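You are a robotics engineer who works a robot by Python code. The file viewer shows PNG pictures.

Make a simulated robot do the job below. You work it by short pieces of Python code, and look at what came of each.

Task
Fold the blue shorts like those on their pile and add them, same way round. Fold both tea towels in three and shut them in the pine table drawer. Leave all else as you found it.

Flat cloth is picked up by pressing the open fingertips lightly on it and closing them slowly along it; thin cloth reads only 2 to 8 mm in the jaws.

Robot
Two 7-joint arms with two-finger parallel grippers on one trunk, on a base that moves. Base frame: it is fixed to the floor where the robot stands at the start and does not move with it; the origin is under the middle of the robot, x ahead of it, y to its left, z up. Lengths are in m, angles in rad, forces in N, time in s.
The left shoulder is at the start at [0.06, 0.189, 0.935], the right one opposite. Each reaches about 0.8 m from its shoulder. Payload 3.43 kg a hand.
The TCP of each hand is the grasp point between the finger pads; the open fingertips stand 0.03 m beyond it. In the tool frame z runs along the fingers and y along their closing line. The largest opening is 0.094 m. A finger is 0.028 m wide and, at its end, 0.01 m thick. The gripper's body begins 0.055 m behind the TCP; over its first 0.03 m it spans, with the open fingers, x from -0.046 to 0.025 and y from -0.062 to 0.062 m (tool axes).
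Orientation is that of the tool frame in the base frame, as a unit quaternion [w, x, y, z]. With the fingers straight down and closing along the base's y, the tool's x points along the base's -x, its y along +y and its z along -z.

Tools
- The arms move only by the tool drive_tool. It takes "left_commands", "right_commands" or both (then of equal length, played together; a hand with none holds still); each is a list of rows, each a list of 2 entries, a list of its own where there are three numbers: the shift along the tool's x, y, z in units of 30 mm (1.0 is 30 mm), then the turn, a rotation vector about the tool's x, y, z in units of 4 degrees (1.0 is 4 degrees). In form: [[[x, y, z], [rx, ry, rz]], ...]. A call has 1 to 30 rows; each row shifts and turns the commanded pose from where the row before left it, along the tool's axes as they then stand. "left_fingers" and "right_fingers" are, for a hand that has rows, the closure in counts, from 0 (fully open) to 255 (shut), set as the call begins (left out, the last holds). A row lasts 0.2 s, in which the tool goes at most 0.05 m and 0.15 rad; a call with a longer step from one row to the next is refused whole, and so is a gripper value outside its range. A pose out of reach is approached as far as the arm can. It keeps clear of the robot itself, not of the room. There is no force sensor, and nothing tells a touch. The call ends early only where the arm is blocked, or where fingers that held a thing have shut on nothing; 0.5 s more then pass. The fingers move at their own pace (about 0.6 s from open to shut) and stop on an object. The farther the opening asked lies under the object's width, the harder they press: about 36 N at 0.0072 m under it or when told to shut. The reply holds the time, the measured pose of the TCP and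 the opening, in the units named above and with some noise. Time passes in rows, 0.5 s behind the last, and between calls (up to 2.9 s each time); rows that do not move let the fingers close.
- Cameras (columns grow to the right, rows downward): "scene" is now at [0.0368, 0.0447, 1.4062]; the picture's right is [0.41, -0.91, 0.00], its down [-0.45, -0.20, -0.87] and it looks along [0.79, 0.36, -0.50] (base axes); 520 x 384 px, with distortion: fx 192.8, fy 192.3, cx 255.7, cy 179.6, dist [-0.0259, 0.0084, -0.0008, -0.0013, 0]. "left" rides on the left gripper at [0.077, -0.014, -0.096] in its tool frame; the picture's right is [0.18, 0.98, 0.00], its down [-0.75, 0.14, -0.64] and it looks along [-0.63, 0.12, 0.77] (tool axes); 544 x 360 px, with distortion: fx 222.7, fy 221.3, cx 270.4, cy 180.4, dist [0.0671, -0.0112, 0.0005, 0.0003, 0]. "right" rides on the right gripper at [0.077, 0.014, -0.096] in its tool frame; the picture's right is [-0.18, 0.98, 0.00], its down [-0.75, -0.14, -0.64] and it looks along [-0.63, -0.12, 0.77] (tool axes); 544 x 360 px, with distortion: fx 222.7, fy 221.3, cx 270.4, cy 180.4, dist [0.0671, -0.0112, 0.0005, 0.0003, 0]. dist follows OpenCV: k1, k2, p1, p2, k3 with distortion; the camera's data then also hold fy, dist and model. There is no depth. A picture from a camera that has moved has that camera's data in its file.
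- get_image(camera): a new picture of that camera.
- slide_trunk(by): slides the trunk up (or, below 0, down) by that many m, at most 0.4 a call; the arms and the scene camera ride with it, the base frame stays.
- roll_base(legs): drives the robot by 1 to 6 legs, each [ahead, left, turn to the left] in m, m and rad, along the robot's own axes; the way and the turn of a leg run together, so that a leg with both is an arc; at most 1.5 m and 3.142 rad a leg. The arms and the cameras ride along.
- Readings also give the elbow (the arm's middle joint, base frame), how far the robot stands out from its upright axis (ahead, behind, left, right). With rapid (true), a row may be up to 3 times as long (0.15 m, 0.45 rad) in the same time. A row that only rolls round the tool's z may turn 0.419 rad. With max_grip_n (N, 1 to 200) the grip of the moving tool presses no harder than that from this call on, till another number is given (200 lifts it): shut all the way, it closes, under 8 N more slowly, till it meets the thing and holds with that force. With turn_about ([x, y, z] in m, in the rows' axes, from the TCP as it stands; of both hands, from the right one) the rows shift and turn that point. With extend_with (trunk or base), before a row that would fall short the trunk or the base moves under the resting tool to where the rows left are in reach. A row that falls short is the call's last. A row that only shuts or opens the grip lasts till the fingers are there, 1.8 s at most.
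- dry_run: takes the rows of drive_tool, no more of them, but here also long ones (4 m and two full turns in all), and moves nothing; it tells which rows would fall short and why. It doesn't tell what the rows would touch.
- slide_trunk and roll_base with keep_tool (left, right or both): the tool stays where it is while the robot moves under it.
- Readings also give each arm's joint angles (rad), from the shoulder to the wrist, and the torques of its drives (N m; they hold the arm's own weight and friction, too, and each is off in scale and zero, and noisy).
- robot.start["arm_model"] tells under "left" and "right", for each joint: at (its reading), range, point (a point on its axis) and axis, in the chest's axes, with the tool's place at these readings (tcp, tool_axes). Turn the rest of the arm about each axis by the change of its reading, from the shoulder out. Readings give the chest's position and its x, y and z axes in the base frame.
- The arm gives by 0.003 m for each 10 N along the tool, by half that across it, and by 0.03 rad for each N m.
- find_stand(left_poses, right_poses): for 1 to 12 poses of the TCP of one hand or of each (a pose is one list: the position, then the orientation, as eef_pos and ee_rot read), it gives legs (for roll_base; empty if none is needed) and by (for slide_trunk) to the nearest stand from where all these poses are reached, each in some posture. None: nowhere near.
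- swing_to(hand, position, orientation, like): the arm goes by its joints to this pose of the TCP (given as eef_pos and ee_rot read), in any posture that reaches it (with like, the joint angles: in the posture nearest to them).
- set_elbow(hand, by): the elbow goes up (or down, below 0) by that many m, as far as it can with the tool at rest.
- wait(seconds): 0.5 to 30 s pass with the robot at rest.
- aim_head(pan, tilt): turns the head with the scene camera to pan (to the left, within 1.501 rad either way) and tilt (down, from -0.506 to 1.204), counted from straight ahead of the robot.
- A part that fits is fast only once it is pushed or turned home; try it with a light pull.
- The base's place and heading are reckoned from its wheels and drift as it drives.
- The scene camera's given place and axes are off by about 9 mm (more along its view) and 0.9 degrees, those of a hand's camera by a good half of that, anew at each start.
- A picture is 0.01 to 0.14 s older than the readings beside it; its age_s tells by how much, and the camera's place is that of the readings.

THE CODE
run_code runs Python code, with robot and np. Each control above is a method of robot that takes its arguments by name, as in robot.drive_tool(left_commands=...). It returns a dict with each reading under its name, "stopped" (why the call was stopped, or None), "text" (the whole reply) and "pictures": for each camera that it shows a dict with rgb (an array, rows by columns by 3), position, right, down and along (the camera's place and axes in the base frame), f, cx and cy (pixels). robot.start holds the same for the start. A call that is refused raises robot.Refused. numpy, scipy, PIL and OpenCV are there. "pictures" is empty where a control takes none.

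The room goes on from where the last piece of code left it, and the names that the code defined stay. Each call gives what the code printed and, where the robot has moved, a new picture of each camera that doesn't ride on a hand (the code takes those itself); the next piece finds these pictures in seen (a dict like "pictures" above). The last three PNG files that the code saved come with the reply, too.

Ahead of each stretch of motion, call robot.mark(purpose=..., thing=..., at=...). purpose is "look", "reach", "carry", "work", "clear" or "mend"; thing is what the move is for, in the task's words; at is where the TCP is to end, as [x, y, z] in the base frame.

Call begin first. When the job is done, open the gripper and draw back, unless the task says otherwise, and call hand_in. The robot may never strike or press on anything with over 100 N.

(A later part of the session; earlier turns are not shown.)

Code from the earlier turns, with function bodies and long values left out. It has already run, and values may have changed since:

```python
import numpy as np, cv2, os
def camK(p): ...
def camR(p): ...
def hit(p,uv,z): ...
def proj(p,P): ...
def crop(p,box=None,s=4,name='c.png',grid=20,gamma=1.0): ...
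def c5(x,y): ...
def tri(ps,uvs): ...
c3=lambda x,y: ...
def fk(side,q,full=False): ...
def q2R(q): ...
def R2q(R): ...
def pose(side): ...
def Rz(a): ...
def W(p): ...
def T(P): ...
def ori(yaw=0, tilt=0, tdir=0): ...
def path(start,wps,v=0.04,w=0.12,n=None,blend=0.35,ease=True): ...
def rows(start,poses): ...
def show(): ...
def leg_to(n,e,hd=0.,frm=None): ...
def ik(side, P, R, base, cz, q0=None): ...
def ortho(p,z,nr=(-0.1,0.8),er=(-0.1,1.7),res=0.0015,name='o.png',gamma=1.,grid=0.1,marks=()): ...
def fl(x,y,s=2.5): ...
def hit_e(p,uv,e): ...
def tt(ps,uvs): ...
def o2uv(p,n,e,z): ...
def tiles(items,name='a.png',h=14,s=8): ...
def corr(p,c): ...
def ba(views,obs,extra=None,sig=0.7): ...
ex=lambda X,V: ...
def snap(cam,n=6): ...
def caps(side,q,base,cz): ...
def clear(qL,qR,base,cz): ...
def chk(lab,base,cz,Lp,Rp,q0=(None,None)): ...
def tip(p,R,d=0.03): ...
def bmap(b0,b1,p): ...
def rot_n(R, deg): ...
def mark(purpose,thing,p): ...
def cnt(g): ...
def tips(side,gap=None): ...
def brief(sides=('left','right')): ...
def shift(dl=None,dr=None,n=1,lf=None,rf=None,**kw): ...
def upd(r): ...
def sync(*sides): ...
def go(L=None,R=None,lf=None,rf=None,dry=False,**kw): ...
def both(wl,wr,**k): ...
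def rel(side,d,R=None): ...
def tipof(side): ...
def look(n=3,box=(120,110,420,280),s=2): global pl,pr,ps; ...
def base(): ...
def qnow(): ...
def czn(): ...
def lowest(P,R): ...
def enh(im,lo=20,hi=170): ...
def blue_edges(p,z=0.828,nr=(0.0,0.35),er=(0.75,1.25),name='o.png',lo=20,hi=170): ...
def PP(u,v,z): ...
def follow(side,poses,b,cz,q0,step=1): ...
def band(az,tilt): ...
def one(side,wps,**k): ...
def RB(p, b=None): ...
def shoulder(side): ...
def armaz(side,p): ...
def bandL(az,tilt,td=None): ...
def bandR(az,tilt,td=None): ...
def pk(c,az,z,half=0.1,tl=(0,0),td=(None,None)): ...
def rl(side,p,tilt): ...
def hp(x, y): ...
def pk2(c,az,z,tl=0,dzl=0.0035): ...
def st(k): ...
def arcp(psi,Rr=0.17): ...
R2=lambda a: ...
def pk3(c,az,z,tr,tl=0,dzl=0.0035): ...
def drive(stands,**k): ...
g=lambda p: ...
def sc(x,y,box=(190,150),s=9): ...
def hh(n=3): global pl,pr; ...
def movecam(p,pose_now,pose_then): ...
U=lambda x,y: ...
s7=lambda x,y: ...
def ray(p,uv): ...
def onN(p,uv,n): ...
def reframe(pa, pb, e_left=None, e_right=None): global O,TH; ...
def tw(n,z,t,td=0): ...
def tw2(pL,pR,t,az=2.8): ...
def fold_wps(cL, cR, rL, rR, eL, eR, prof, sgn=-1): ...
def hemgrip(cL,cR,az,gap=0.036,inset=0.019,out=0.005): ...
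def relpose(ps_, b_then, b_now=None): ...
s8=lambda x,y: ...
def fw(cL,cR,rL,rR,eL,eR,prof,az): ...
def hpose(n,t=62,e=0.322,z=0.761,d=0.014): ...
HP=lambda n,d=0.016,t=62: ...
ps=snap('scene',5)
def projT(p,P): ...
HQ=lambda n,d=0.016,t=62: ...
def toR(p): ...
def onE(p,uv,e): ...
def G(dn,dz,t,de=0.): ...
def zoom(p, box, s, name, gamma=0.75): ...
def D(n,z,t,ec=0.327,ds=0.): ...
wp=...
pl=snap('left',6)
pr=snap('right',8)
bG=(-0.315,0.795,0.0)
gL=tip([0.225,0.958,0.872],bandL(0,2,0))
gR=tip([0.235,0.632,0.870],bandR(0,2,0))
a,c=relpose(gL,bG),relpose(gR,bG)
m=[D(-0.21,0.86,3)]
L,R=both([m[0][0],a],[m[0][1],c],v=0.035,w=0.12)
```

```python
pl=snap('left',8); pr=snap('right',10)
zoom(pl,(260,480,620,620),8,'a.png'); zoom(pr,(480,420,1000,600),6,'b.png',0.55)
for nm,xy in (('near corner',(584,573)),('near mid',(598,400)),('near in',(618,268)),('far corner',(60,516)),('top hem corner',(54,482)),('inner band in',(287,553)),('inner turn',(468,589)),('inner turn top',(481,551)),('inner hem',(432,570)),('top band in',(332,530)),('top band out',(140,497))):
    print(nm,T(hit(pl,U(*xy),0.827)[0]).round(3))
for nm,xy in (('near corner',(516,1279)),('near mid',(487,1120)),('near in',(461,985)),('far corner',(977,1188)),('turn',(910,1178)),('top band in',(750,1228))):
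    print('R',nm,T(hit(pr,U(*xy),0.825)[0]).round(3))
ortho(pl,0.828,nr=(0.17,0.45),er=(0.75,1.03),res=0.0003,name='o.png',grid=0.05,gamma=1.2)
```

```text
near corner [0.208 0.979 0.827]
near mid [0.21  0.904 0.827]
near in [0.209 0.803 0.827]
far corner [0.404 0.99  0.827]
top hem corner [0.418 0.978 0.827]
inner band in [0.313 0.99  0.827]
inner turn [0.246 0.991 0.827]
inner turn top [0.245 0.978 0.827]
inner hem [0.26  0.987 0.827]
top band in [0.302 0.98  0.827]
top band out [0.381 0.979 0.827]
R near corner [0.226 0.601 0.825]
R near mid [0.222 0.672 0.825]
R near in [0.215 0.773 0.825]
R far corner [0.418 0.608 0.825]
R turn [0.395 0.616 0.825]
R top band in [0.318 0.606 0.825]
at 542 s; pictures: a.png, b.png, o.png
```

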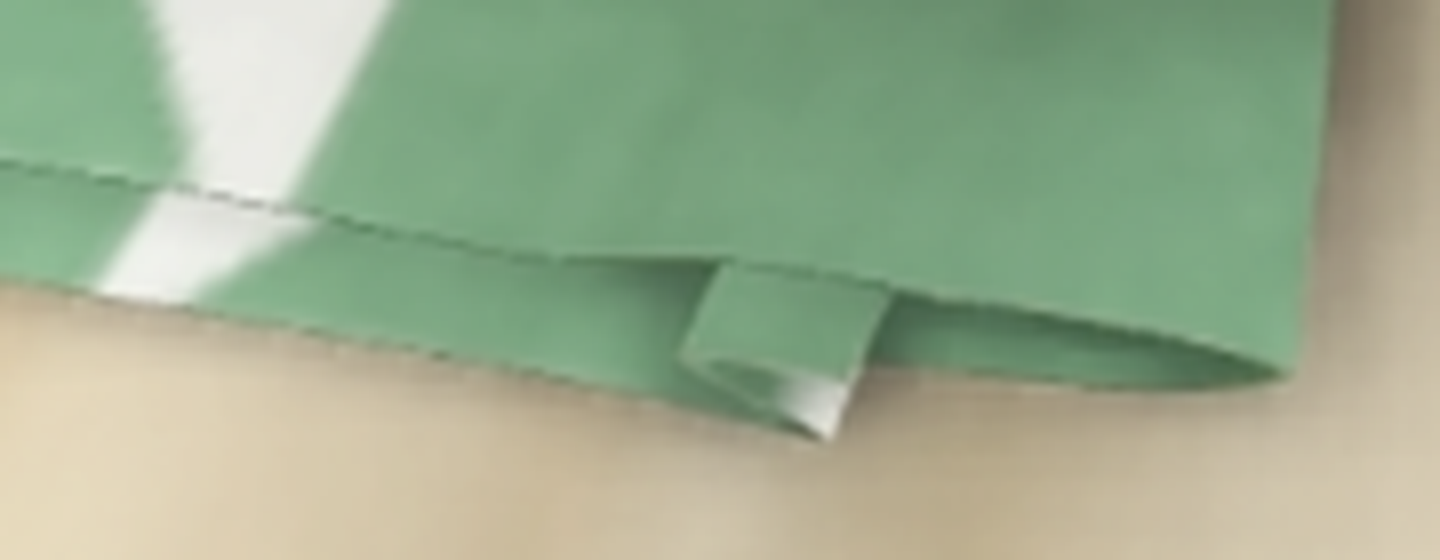

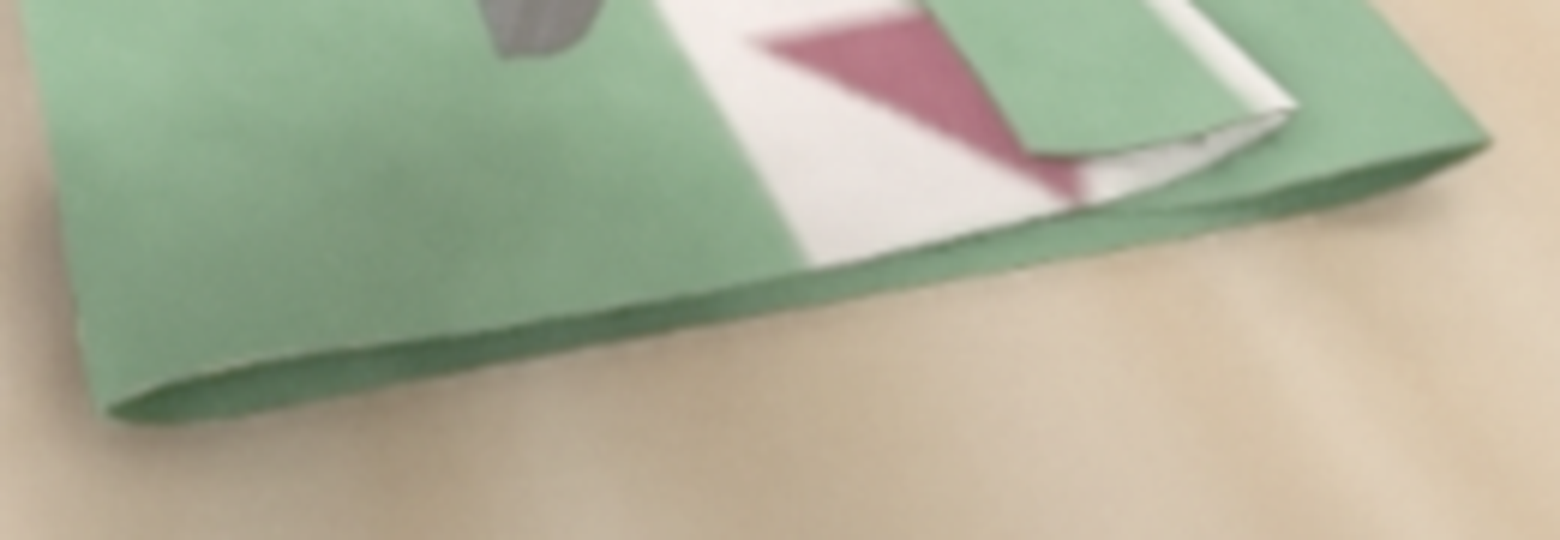

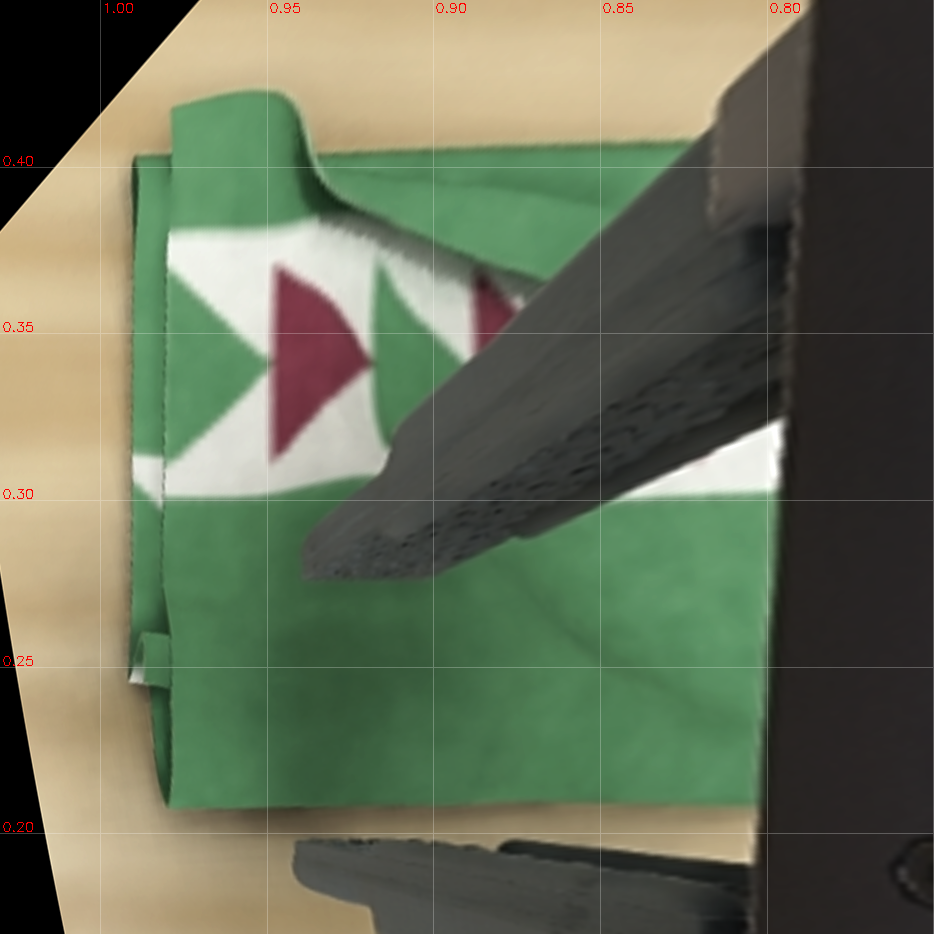

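```python
eL,nL,eR,nR=0.942,0.209,0.647,0.2235; AZ=2.5
def G(dn,dz,t,de=0.):
    return tip([nL+dn,eL+de,0.8245+dz],bandL(AZ,t,AZ)),tip([nR+dn,eR-de,0.8213+dz],bandR(AZ,t,AZ))
wp=[G(0.030,0.022,2),G(0.031,0.012,2)]
L,R=both([w[0] for w in wp],[w[1] for w in wp],v=0.02)
for dz in (0.008,0.0045,0.002,0.0):
    a,c=G(0.031,dz,2); L.append(a); R.append(c)
mark('reach','green tea towel',(L[-1][0]+R[-1][0])/2)
end=G(0.062,0,2.5)
if go(L+[end[0]],R+[end[1]],dry=True):
    go(L,R,lf=cnt(0.074),rf=cnt(0.074)); brief(); hh()
```

```text
left tcp [0.239  0.9415 0.857 ] lowest tip z 0.8254 gap 0.074 tq [0.68, -14.56, -6.89, -3.2, 0.01, -0.08, 0.29]
right tcp [0.2527 0.647  0.8531] lowest tip z 0.8215 gap 0.0742 tq [-0.26, -16.0, -8.78, -3.9, 0.02, -0.24, -0.09]
at 544 s; pictures: scene, h.png
```

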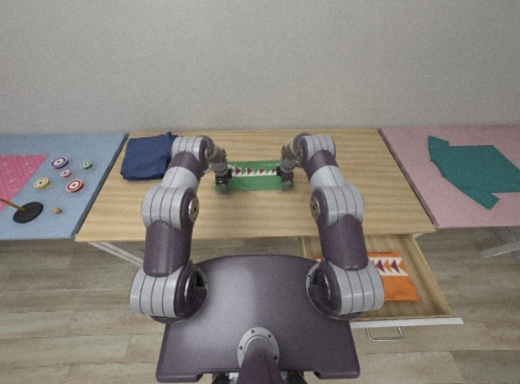

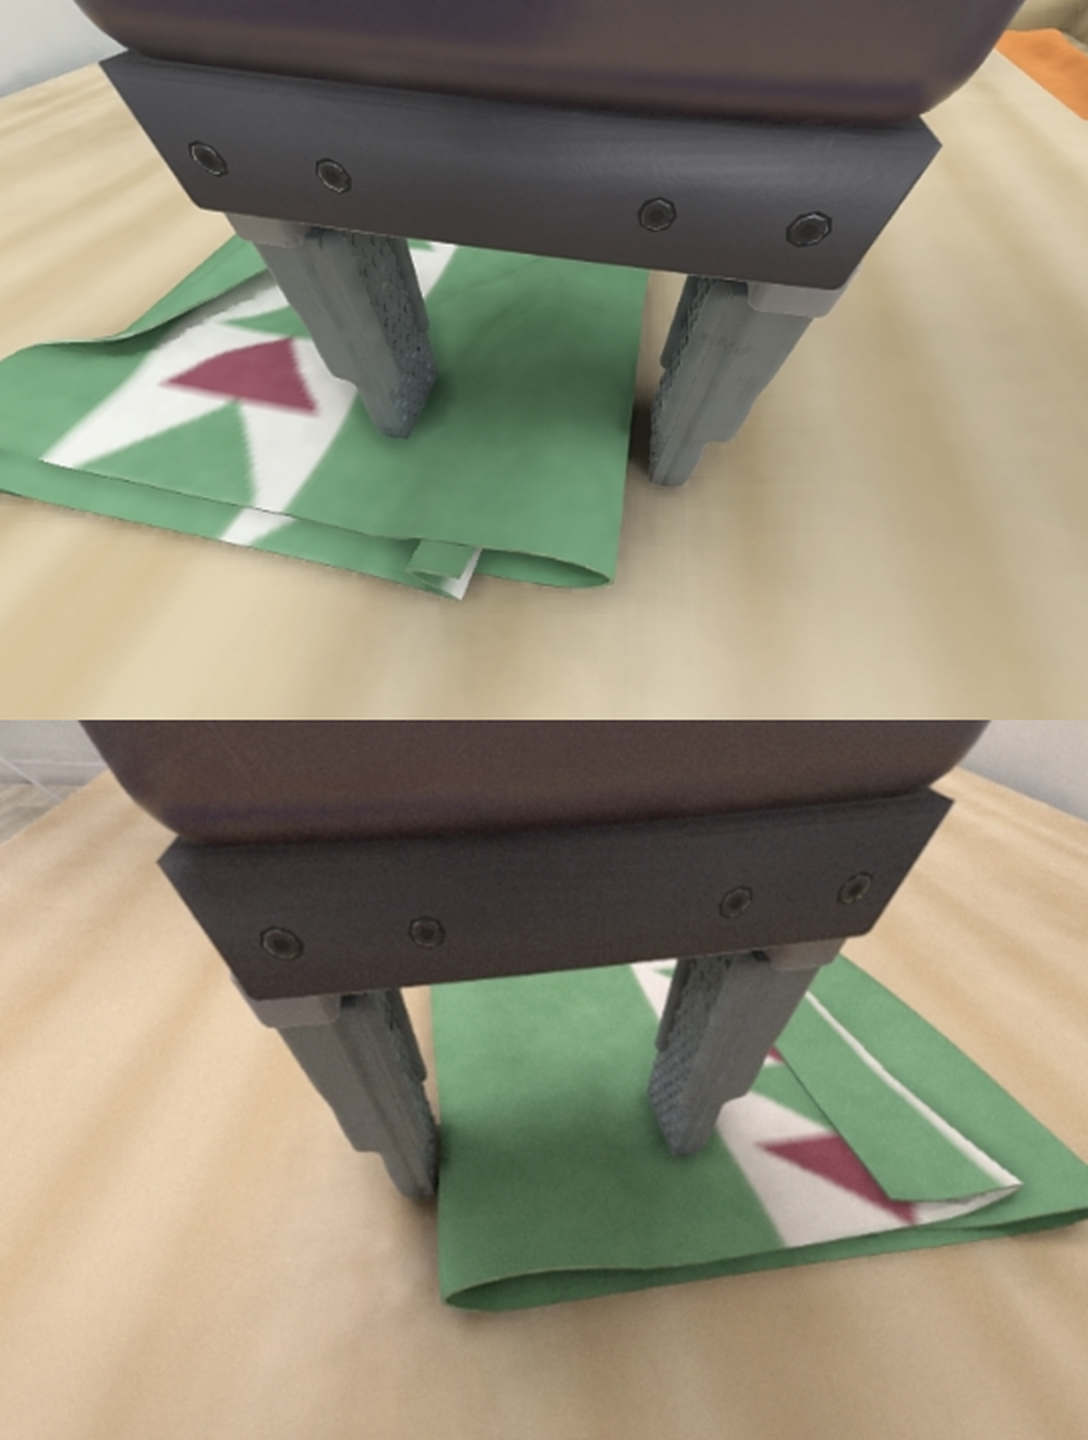

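```python
mark('work','green tea towel',(end[0][0]+end[1][0])/2)
def G2(dn,dz,t,de=0.):
    return G(dn,dz,t,de)[0],G(dn,dz-0.0008,t,de)[1]
wp=[G2(dn,-0.0003,2.0+0.1*i) for i,dn in enumerate((0.036,0.042,0.047,0.052,0.056,0.059,0.061))]
go([w[0] for w in wp],[w[1] for w in wp],lf=255,rf=255,max_grip_n=7.8)
brief()
go([wp[-1][0]]*2,[wp[-1][1]]*2,lf=255,rf=255,max_grip_n=32)
brief(); hh()
```

```text
left off aim by [ 0.0014 -0.0006  0.0028]
right off aim by [ 0.0008 -0.      0.0033]
left tcp [0.27   0.9414 0.857 ] lowest tip z 0.8260 gap 0.039 tq [0.78, -13.72, -5.61, -2.29, 0.07, 0.03, 0.24]
right tcp [0.2839 0.6469 0.8535] lowest tip z 0.8225 gap 0.0372 tq [-0.64, -15.68, -7.15, -2.64, 0.13, 0.39, -0.04]
left off aim by [-0.0002 -0.0004  0.0034]
right off aim by [0.0006 0.0003 0.0039]
left tcp [0.2684 0.9416 0.8576] lowest tip z 0.8272 gap 0.0158 tq [1.92, -13.93, -6.11, -2.75, -0.15, -0.03, 0.24]
right tcp [0.2837 0.6472 0.8541] lowest tip z 0.8238 gap 0.0128 tq [1.09, -15.47, -6.87, -2.63, -0.09, -0.15, -0.13]
at 548 s; pictures: scene, h.png
```

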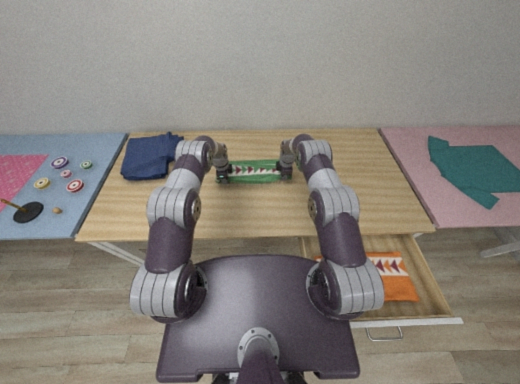

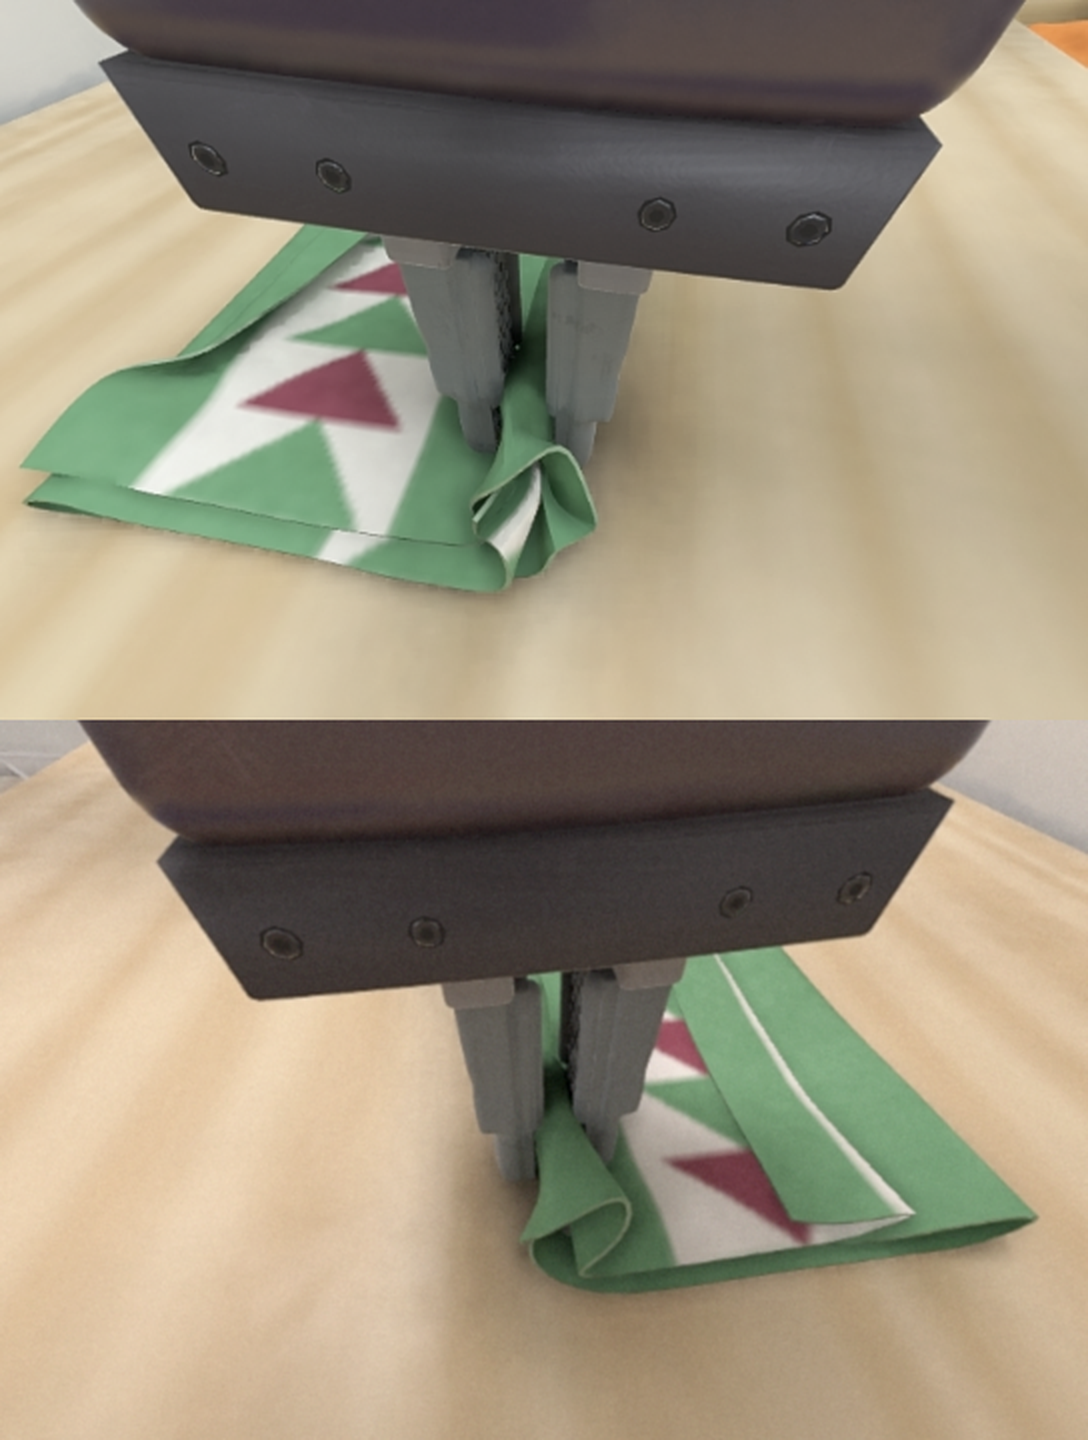

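```python
wp=[G(0.061,0.02,3),G(0.058,0.09,5,0.002)]
mark('carry','green tea towel',W([-0.22,0.327,0.77]))
L,R=both([w[0] for w in wp],[w[1] for w in wp],v=0.022)
go(L,R); brief(); hh(6)
zoom(pl,(320,380,640,660),7,'a.png'); zoom(pr,(460,390,780,670),7,'b.png',0.6)
```

```text
left tcp [0.2637 0.9435 0.9445] lowest tip z 0.9143 gap 0.007 tq [1.53, -16.14, -9.15, -4.4, -0.2, -0.21, 0.28]
right tcp [0.2783 0.6449 0.9415] lowest tip z 0.9113 gap 0.007 tq [0.85, -18.44, -10.44, -4.95, -0.18, -0.18, -0.06]
at 550 s; pictures: scene, h.png, a.png, b.png
```

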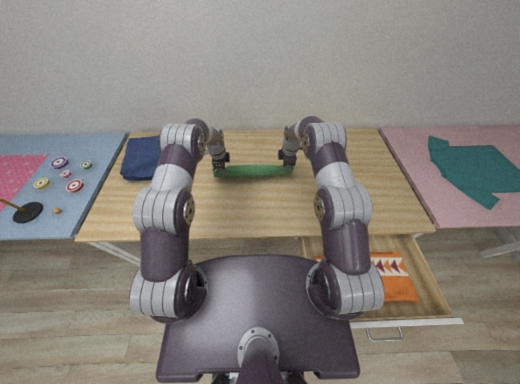

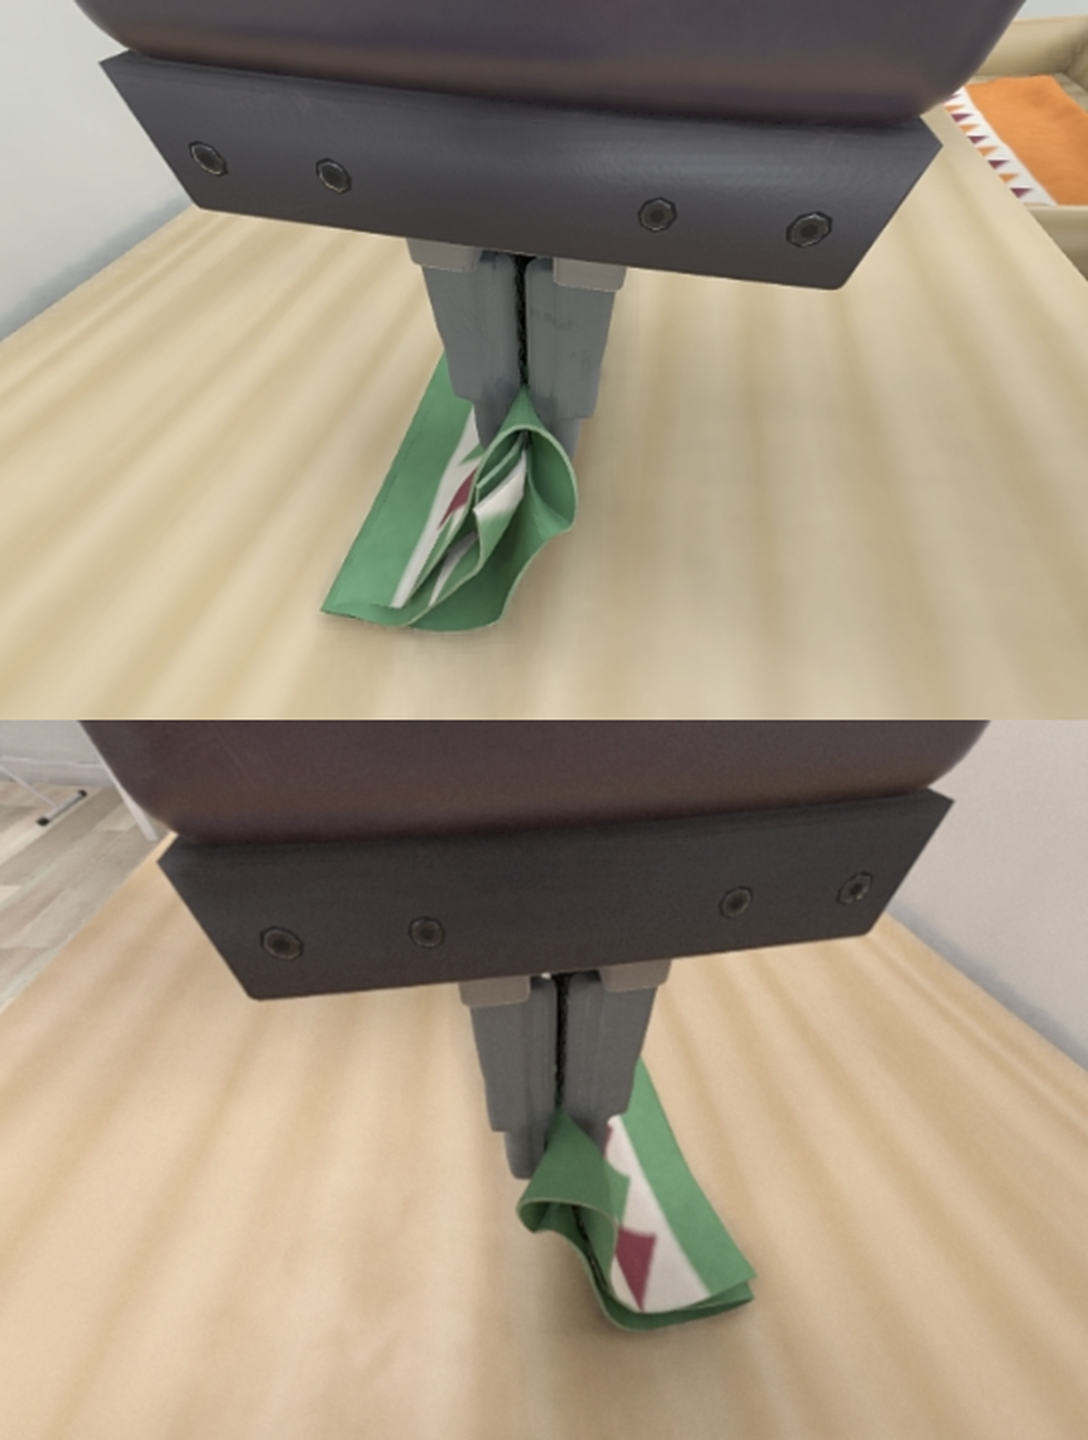

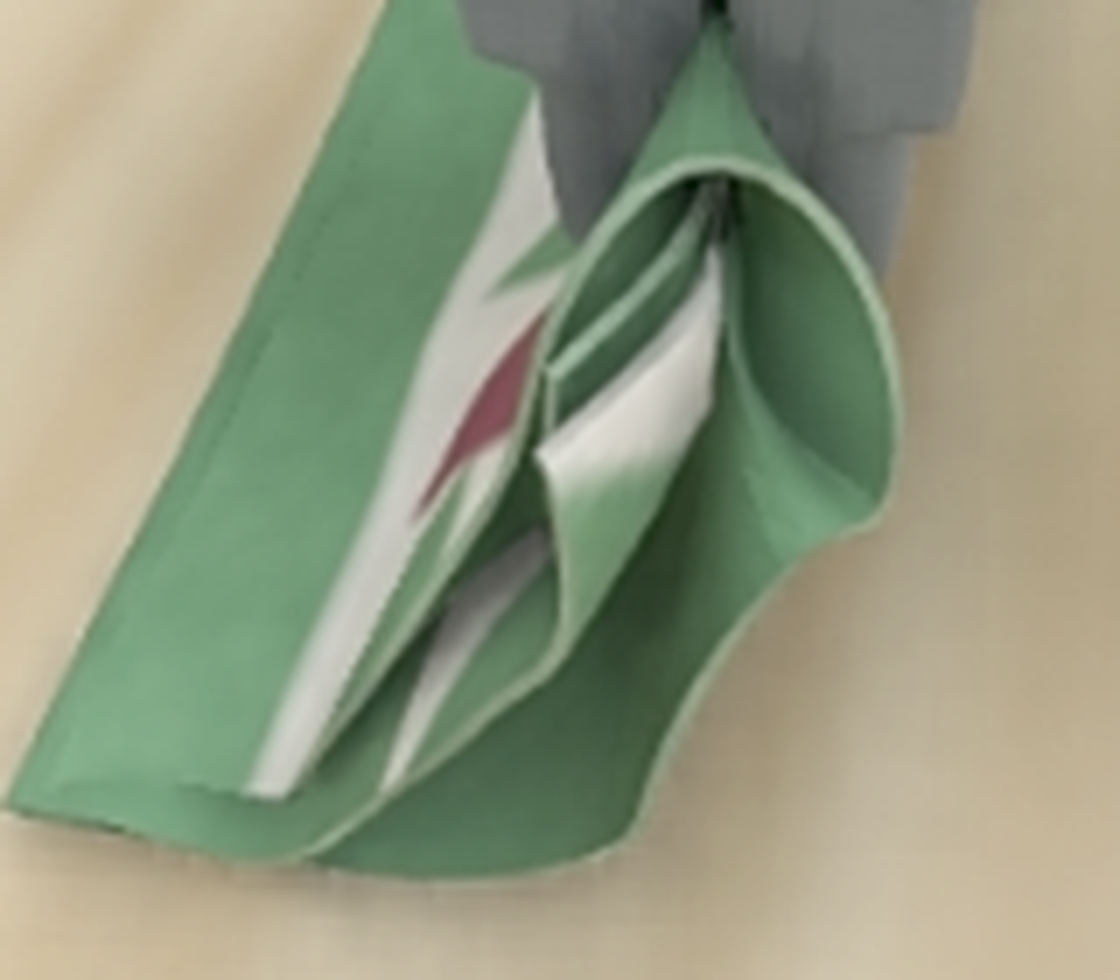

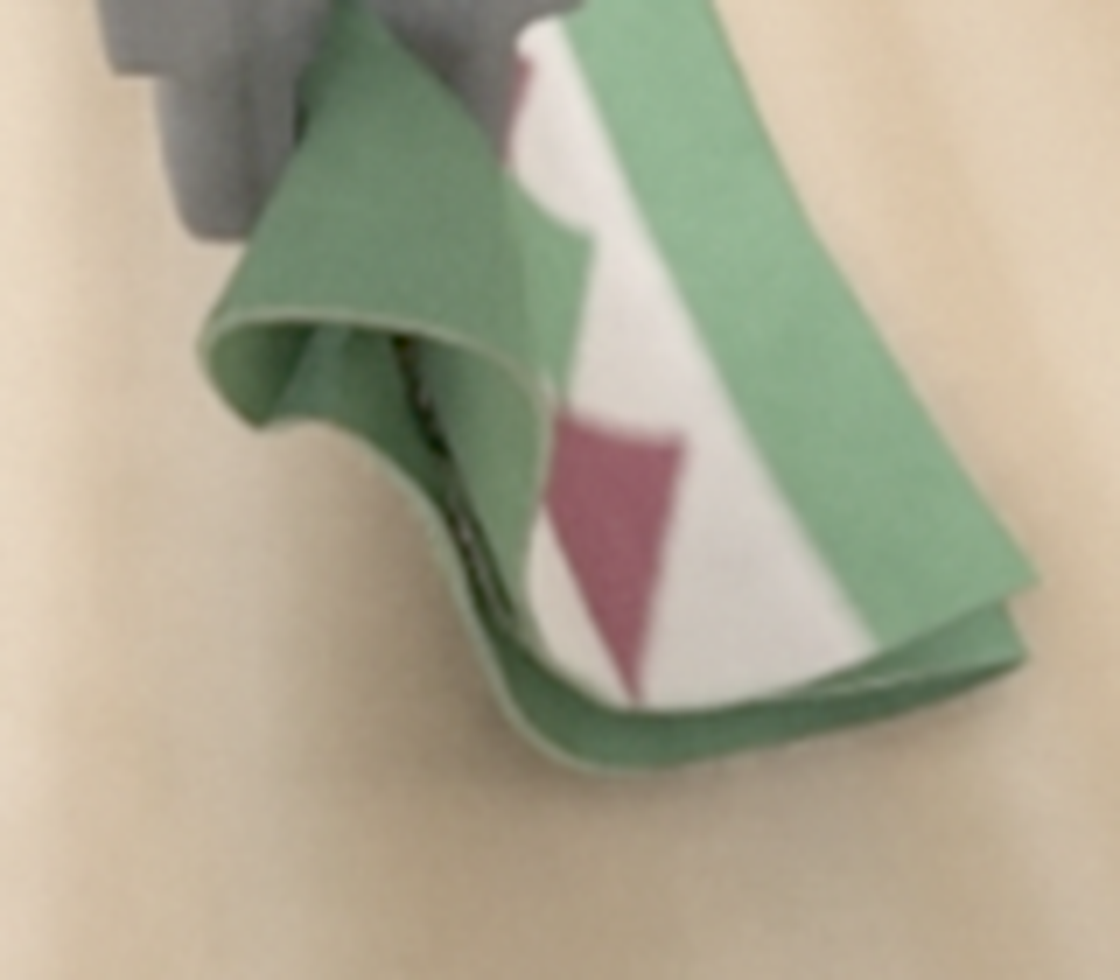

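```python
sep=float(np.linalg.norm((tipof('left')-tipof('right'))[:2])); print(sep)
b=base()
hL=tip(RB([0.588,sep/2,1.003]),bandL(b[2],7,b[2])); hR=tip(RB([0.588,-sep/2,1.000]),bandR(b[2],7,b[2]))
L,R=both([hL],[hR],v=0.022)
if go(L,R,dry=True): go(L,R)
brief(); look(n=5,box=(190,110,320,220))
zoom(pl,(380,380,680,680),6,'b.png'); zoom(pr,(440,390,740,690),6,'c.png',0.6)
```

```text
0.29935138215815854
left tcp [0.2717 0.94   1.0329] lowest tip z 1.0027 gap 0.007 tq [1.8, -15.59, -9.36, -5.06, -0.19, -0.34, 0.24]
right tcp [0.2696 0.6412 1.0302] lowest tip z 1.0000 gap 0.007 tq [0.77, -17.5, -10.55, -5.34, -0.2, -0.19, -0.03]
at 553 s; pictures: scene, a.png, b.png, c.png
```

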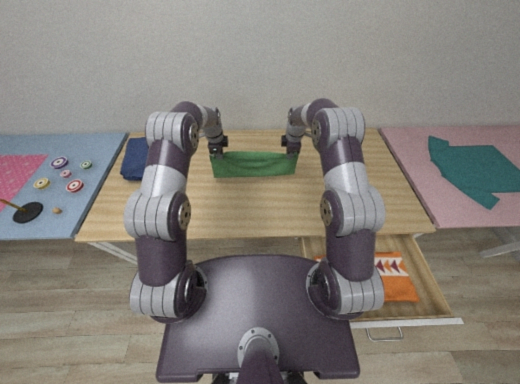

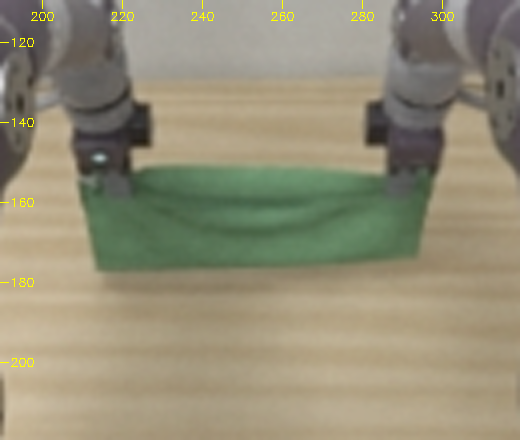

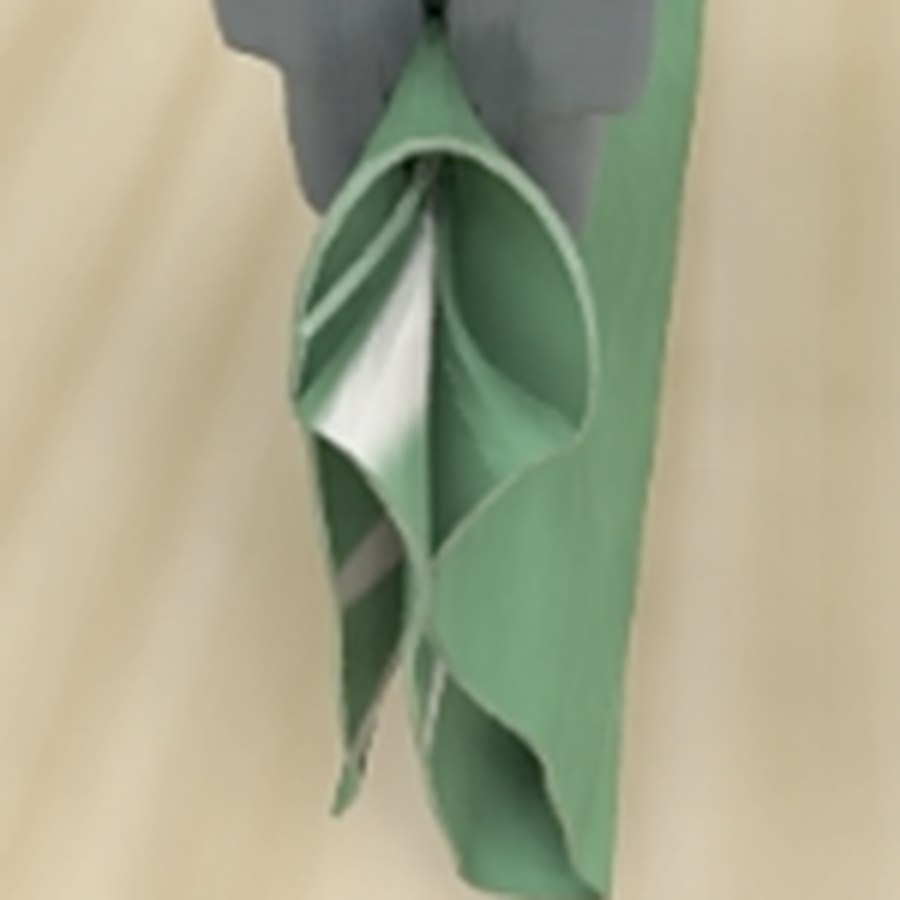

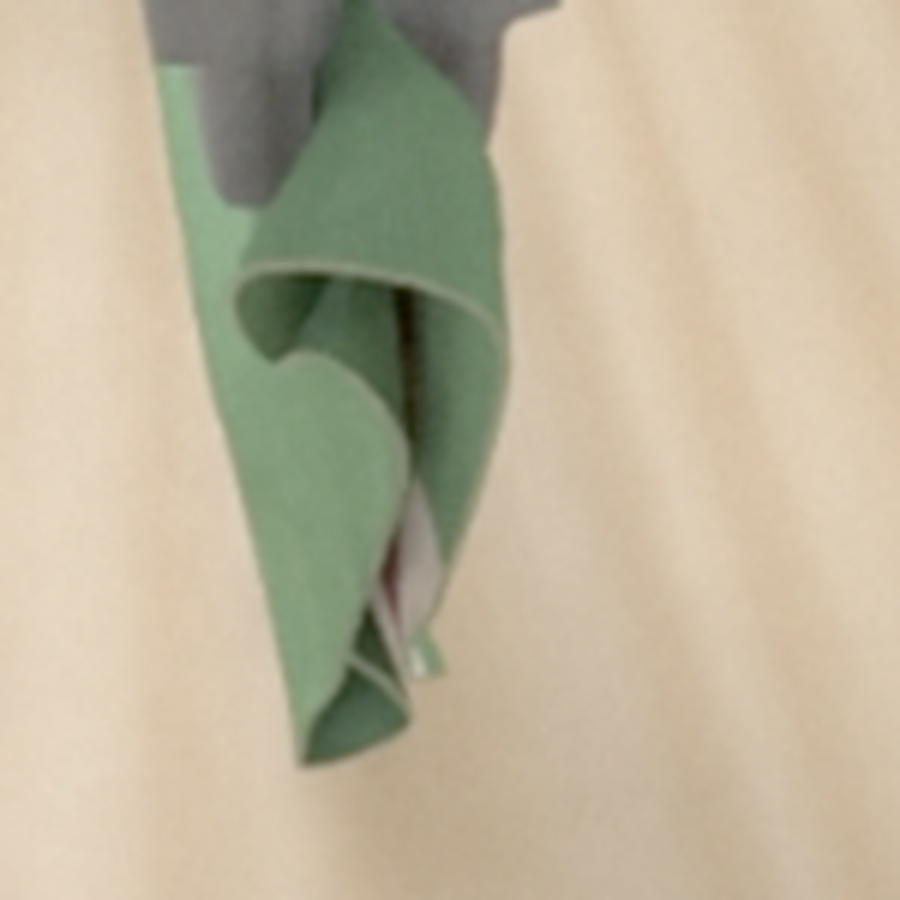

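```python
drive([(-0.665,0.327,0.0)])
look(n=4,box=(170,110,350,260)); brief()
```

```text
[[-0.35, -0.47, 0.01]] [-0.661  0.325  0.473]
left tcp [-0.0774  0.4752  1.0328] lowest tip z 1.0026 gap 0.007 tq [2.05, -15.81, -9.49, -4.99, -0.26, -0.26, 0.28]
right tcp [-0.0766  0.176   1.0299] lowest tip z 0.9997 gap 0.007 tq [0.93, -17.08, -10.82, -5.61, -0.23, -0.12, -0.11]
at 558 s; pictures: scene, h.png, a.png
```

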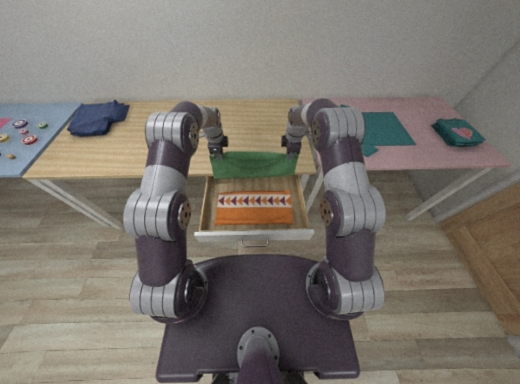

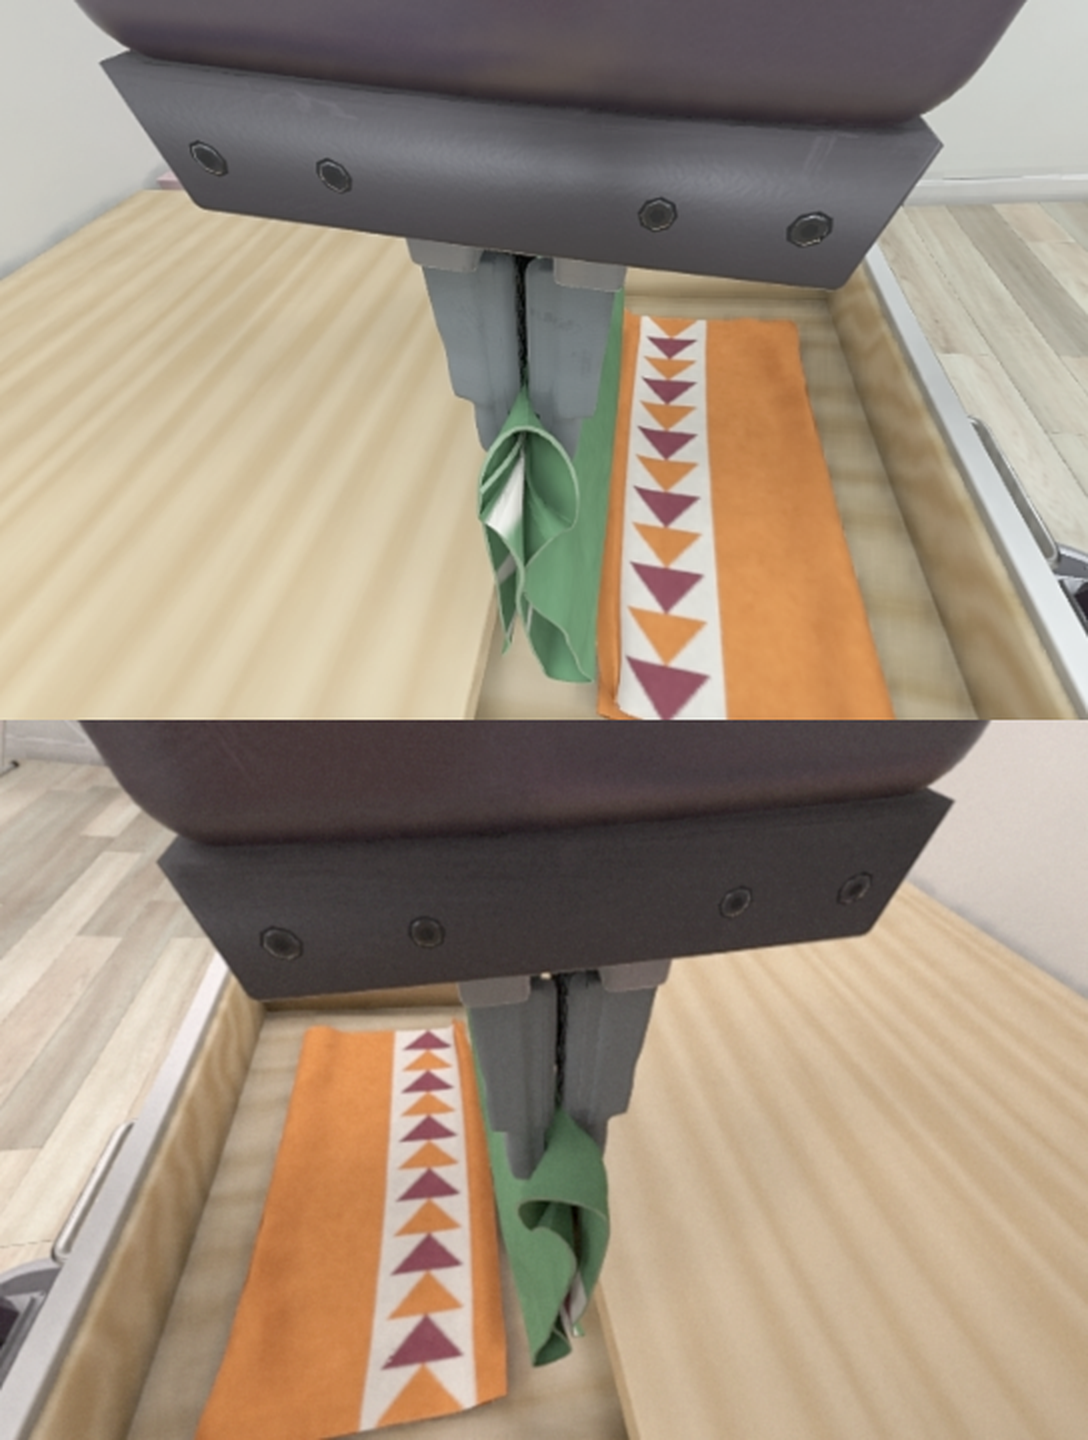

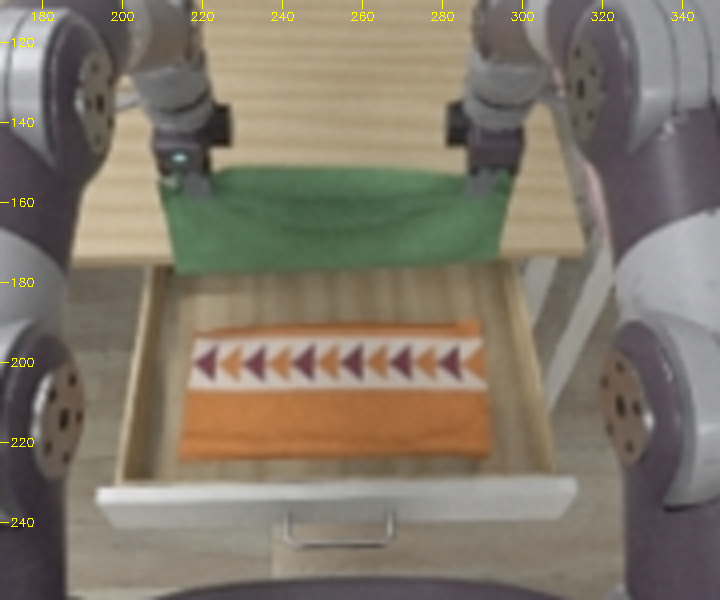

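```python
B=(170,110,350,260)
print('panel top',[T(hit(ps,sc(x,y,B,4),0.795)[0]).round(3) for x,y in ((97,494),(576,484))])
print('edge',[T(hit(ps,sc(x,y,B,4),0.821)[0]).round(3) for x,y in ((80,256),(580,248))])
print('orange',[T(hit(ps,sc(x,y,B,4),0.73)[0]).round(3) for x,y in ((180,461),(491,455),(193,331),(482,321))])
print('towel',[onN(ps,sc(x,y,B,4),-0.085).round(3) for x,y in ((176,274),(330,272),(497,260),(160,180),(516,175))])
print('edge L',[T(hit(pl,U(*xy),0.823)[0]).round(3) for xy in ((488,610),(464,715))],'edge R',[T(hit(pr,U(*xy),0.821)[0]).round(3) for xy in ((604,1280),(640,1435))])
print('L bottom',tt([pl,ps],[U(591,681),sc(176,274,B,4)]),'R bottom',tt([pr,ps],[U(535,1366),sc(497,260,B,4)]))
print('L hem',onE(pl,U(504,653),0.51).round(3),'R hem',onE(pr,U(582,1335),0.135).round(3))
print('L orange',[T(hit(pl,U(*xy),0.729)[0]).round(3) for xy in ((597,712),(890,712))],'R orange',[T(hit(pr,U(*xy),0.727)[0]).round(3) for xy in ((506,1393),(198,1435))])
```

```text
panel top [array([-0.34 ,  0.601,  0.795]), array([-0.332,  0.063,  0.795])]
edge [array([-0.023,  0.674,  0.821]), array([-0.016,  0.008,  0.821])]
orange [array([-0.274,  0.527,  0.73 ]), array([-0.269,  0.142,  0.73 ]), array([-0.085,  0.532,  0.73 ]), array([-0.072,  0.132,  0.73 ])]
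towel [array([-0.085,  0.53 ,  0.864]), array([-0.085,  0.34 ,  0.866]), array([-0.085,  0.137,  0.888]), array([-0.085,  0.516,  1.033]), array([-0.085,  0.14 ,  1.037])]
edge L [array([-0.023,  0.492,  0.823]), array([-0.024,  0.54 ,  0.823])] edge R [array([-0.01 ,  0.18 ,  0.821]), array([-0.011,  0.103,  0.821])]
L bottom (array([-0.0933,  0.5241,  0.8778]), array([4.51, 0.64])) R bottom (array([-0.0689,  0.1336,  0.8677]), array([1.84, 0.3 ]))
L hem [-0.037  0.51   0.815] R hem [-0.054  0.135  0.92 ]
L orange [array([-0.089,  0.52 ,  0.729]), array([-0.269,  0.483,  0.729])] R orange [array([-0.073,  0.142,  0.727]), array([-0.266,  0.155,  0.727])]
at 558 s; pictures: none, as the robot has not moved
```

```python
sep=tipof('left')[1]-tipof('right')[1]
def D(n,z,t,ec=0.327,ds=0.): return tip([n-0.002,ec+sep/2+ds,z+0.003],bandL(0.8,t,0)),tip([n+0.002,ec-sep/2-ds,z],bandR(0.8,t,0))
wp=[D(-0.068,0.945,7,ds=0.001),D(-0.054,0.882,7,ds=0.0015),D(-0.068,0.855,7,ds=0.0015),D(-0.120,0.806,9,ds=0.0015),D(-0.172,0.764,11,ds=0.0015),D(-0.203,0.749,13,ds=0.0015)]
mark('carry','green tea towel',(wp[-1][0][0]+wp[-1][1][0])/2)
L,R=both([w[0] for w in wp],[w[1] for w in wp],v=0.018)
print(len(L),lowest(*wp[-1][1]))
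if go(L,R,dry=True): go(L,R)
brief(); look(box=(170,130,350,260)); print(czn())
```

```text
20 0.8177313725010333
left tcp [-0.2119  0.4777  0.781 ] lowest tip z 0.7509 gap 0.0068 tq [1.94, -12.96, -6.08, -2.27, -0.01, -0.38, 0.25]
right tcp [-0.2072  0.1762  0.7784] lowest tip z 0.7483 gap 0.007 tq [0.55, -13.61, -7.98, -2.46, 0.05, -0.04, -0.11]
1.186
at 563 s; pictures: scene, h.png, a.png
```

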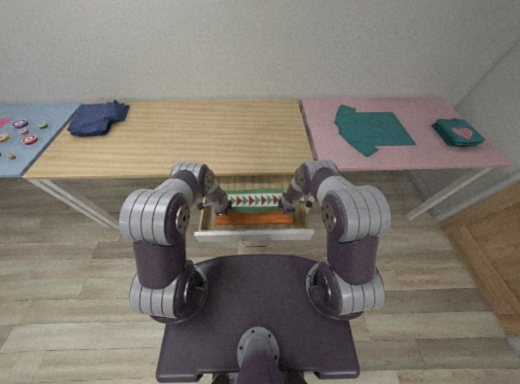

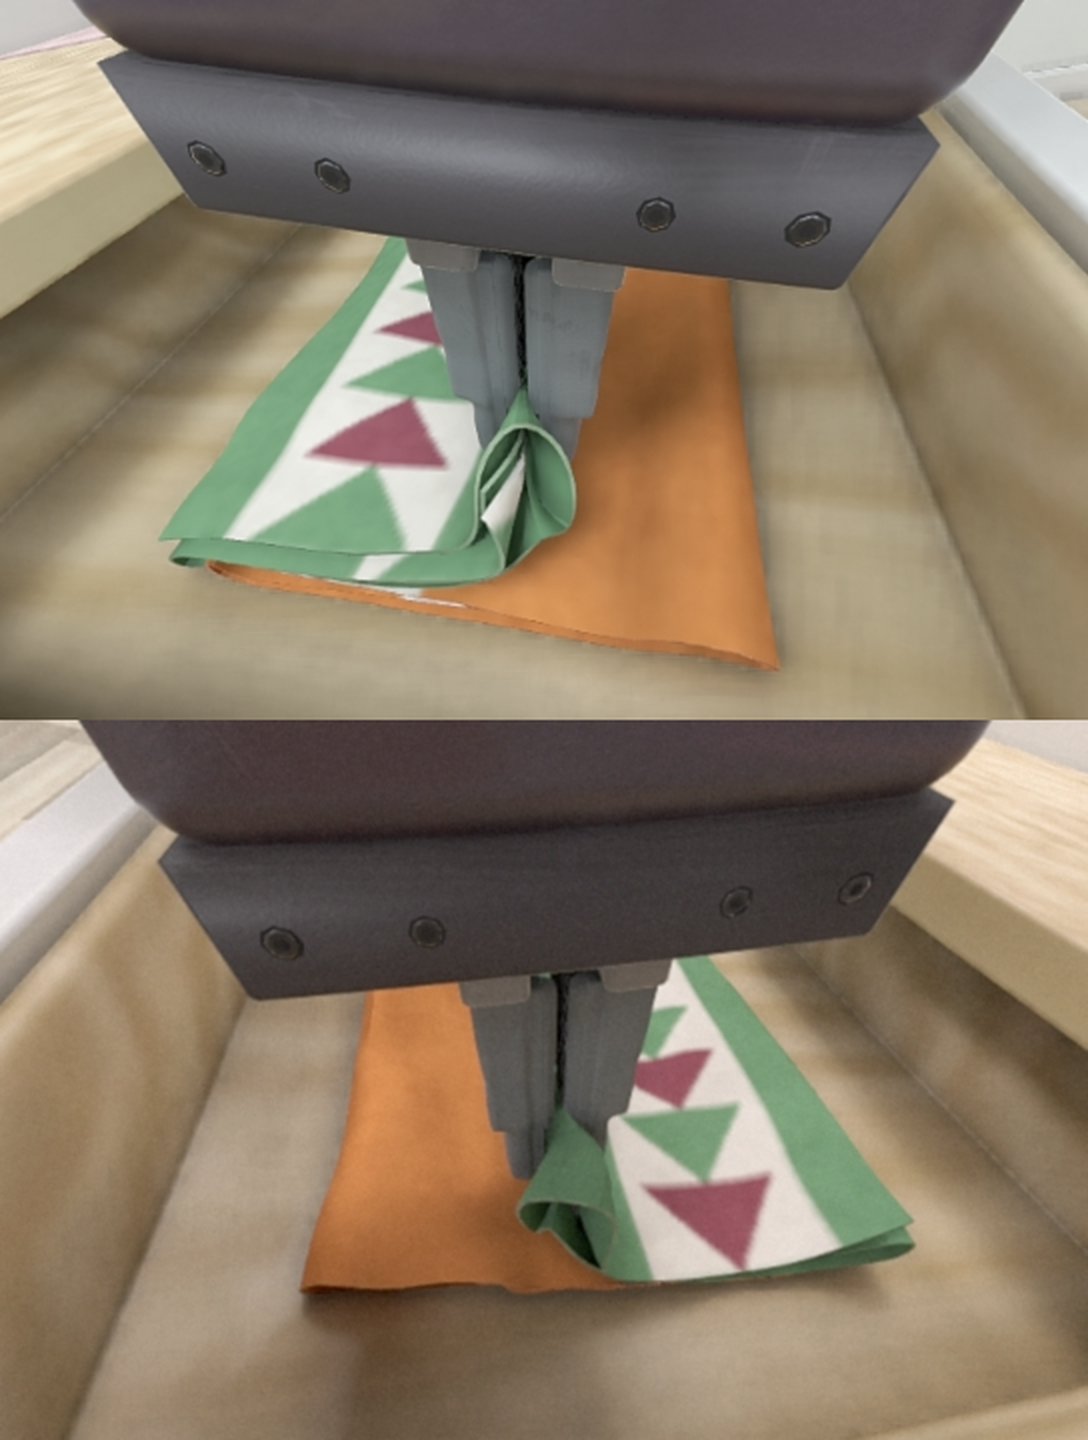

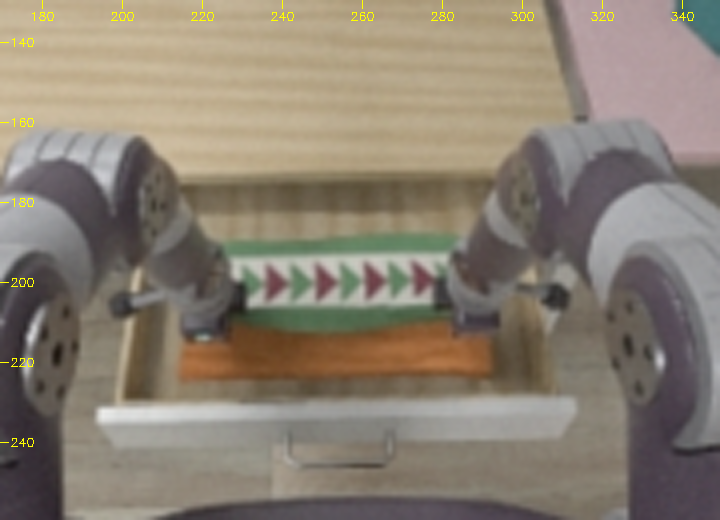

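```python
k=dict(ds=0.0015)
wp=[D(-0.209,0.749,14,**k),D(-0.219,0.750,14,**k),D(-0.229,0.752,13,**k),D(-0.238,0.756,11,**k),D(-0.244,0.762,9,**k),D(-0.248,0.771,7,**k),D(-0.249,0.785,5,**k),D(-0.249,0.805,4,**k),D(-0.250,0.825,3,**k),D(-0.252,0.838,3,**k)]
mark('clear','green tea towel',(wp[-1][0][0]+wp[-1][1][0])/2)
L=[w[0] for w in wp]; R=[w[1] for w in wp]
print([round(lowest(*r),3) for r in R])
if go(L,R,dry=True): go(L,R,lf=cnt(0.048),rf=cnt(0.048))
brief(); look(n=4,box=(170,130,350,260))
```

```text
[np.float64(0.816), np.float64(0.817), np.float64(0.821), np.float64(0.827), np.float64(0.836), np.float64(0.848), np.float64(0.864), np.float64(0.885), np.float64(0.907), np.float64(0.92)]
left tcp [-0.256   0.4781  0.8707] lowest tip z 0.8394 gap 0.0476 tq [0.95, -13.91, -5.01, -1.4, -0.05, -0.3, 0.28]
right tcp [-0.2514  0.176   0.8682] lowest tip z 0.8369 gap 0.0476 tq [-0.11, -14.77, -6.93, -1.7, -0.03, -0.17, -0.03]
at 566 s; pictures: scene, h.png, a.png
```

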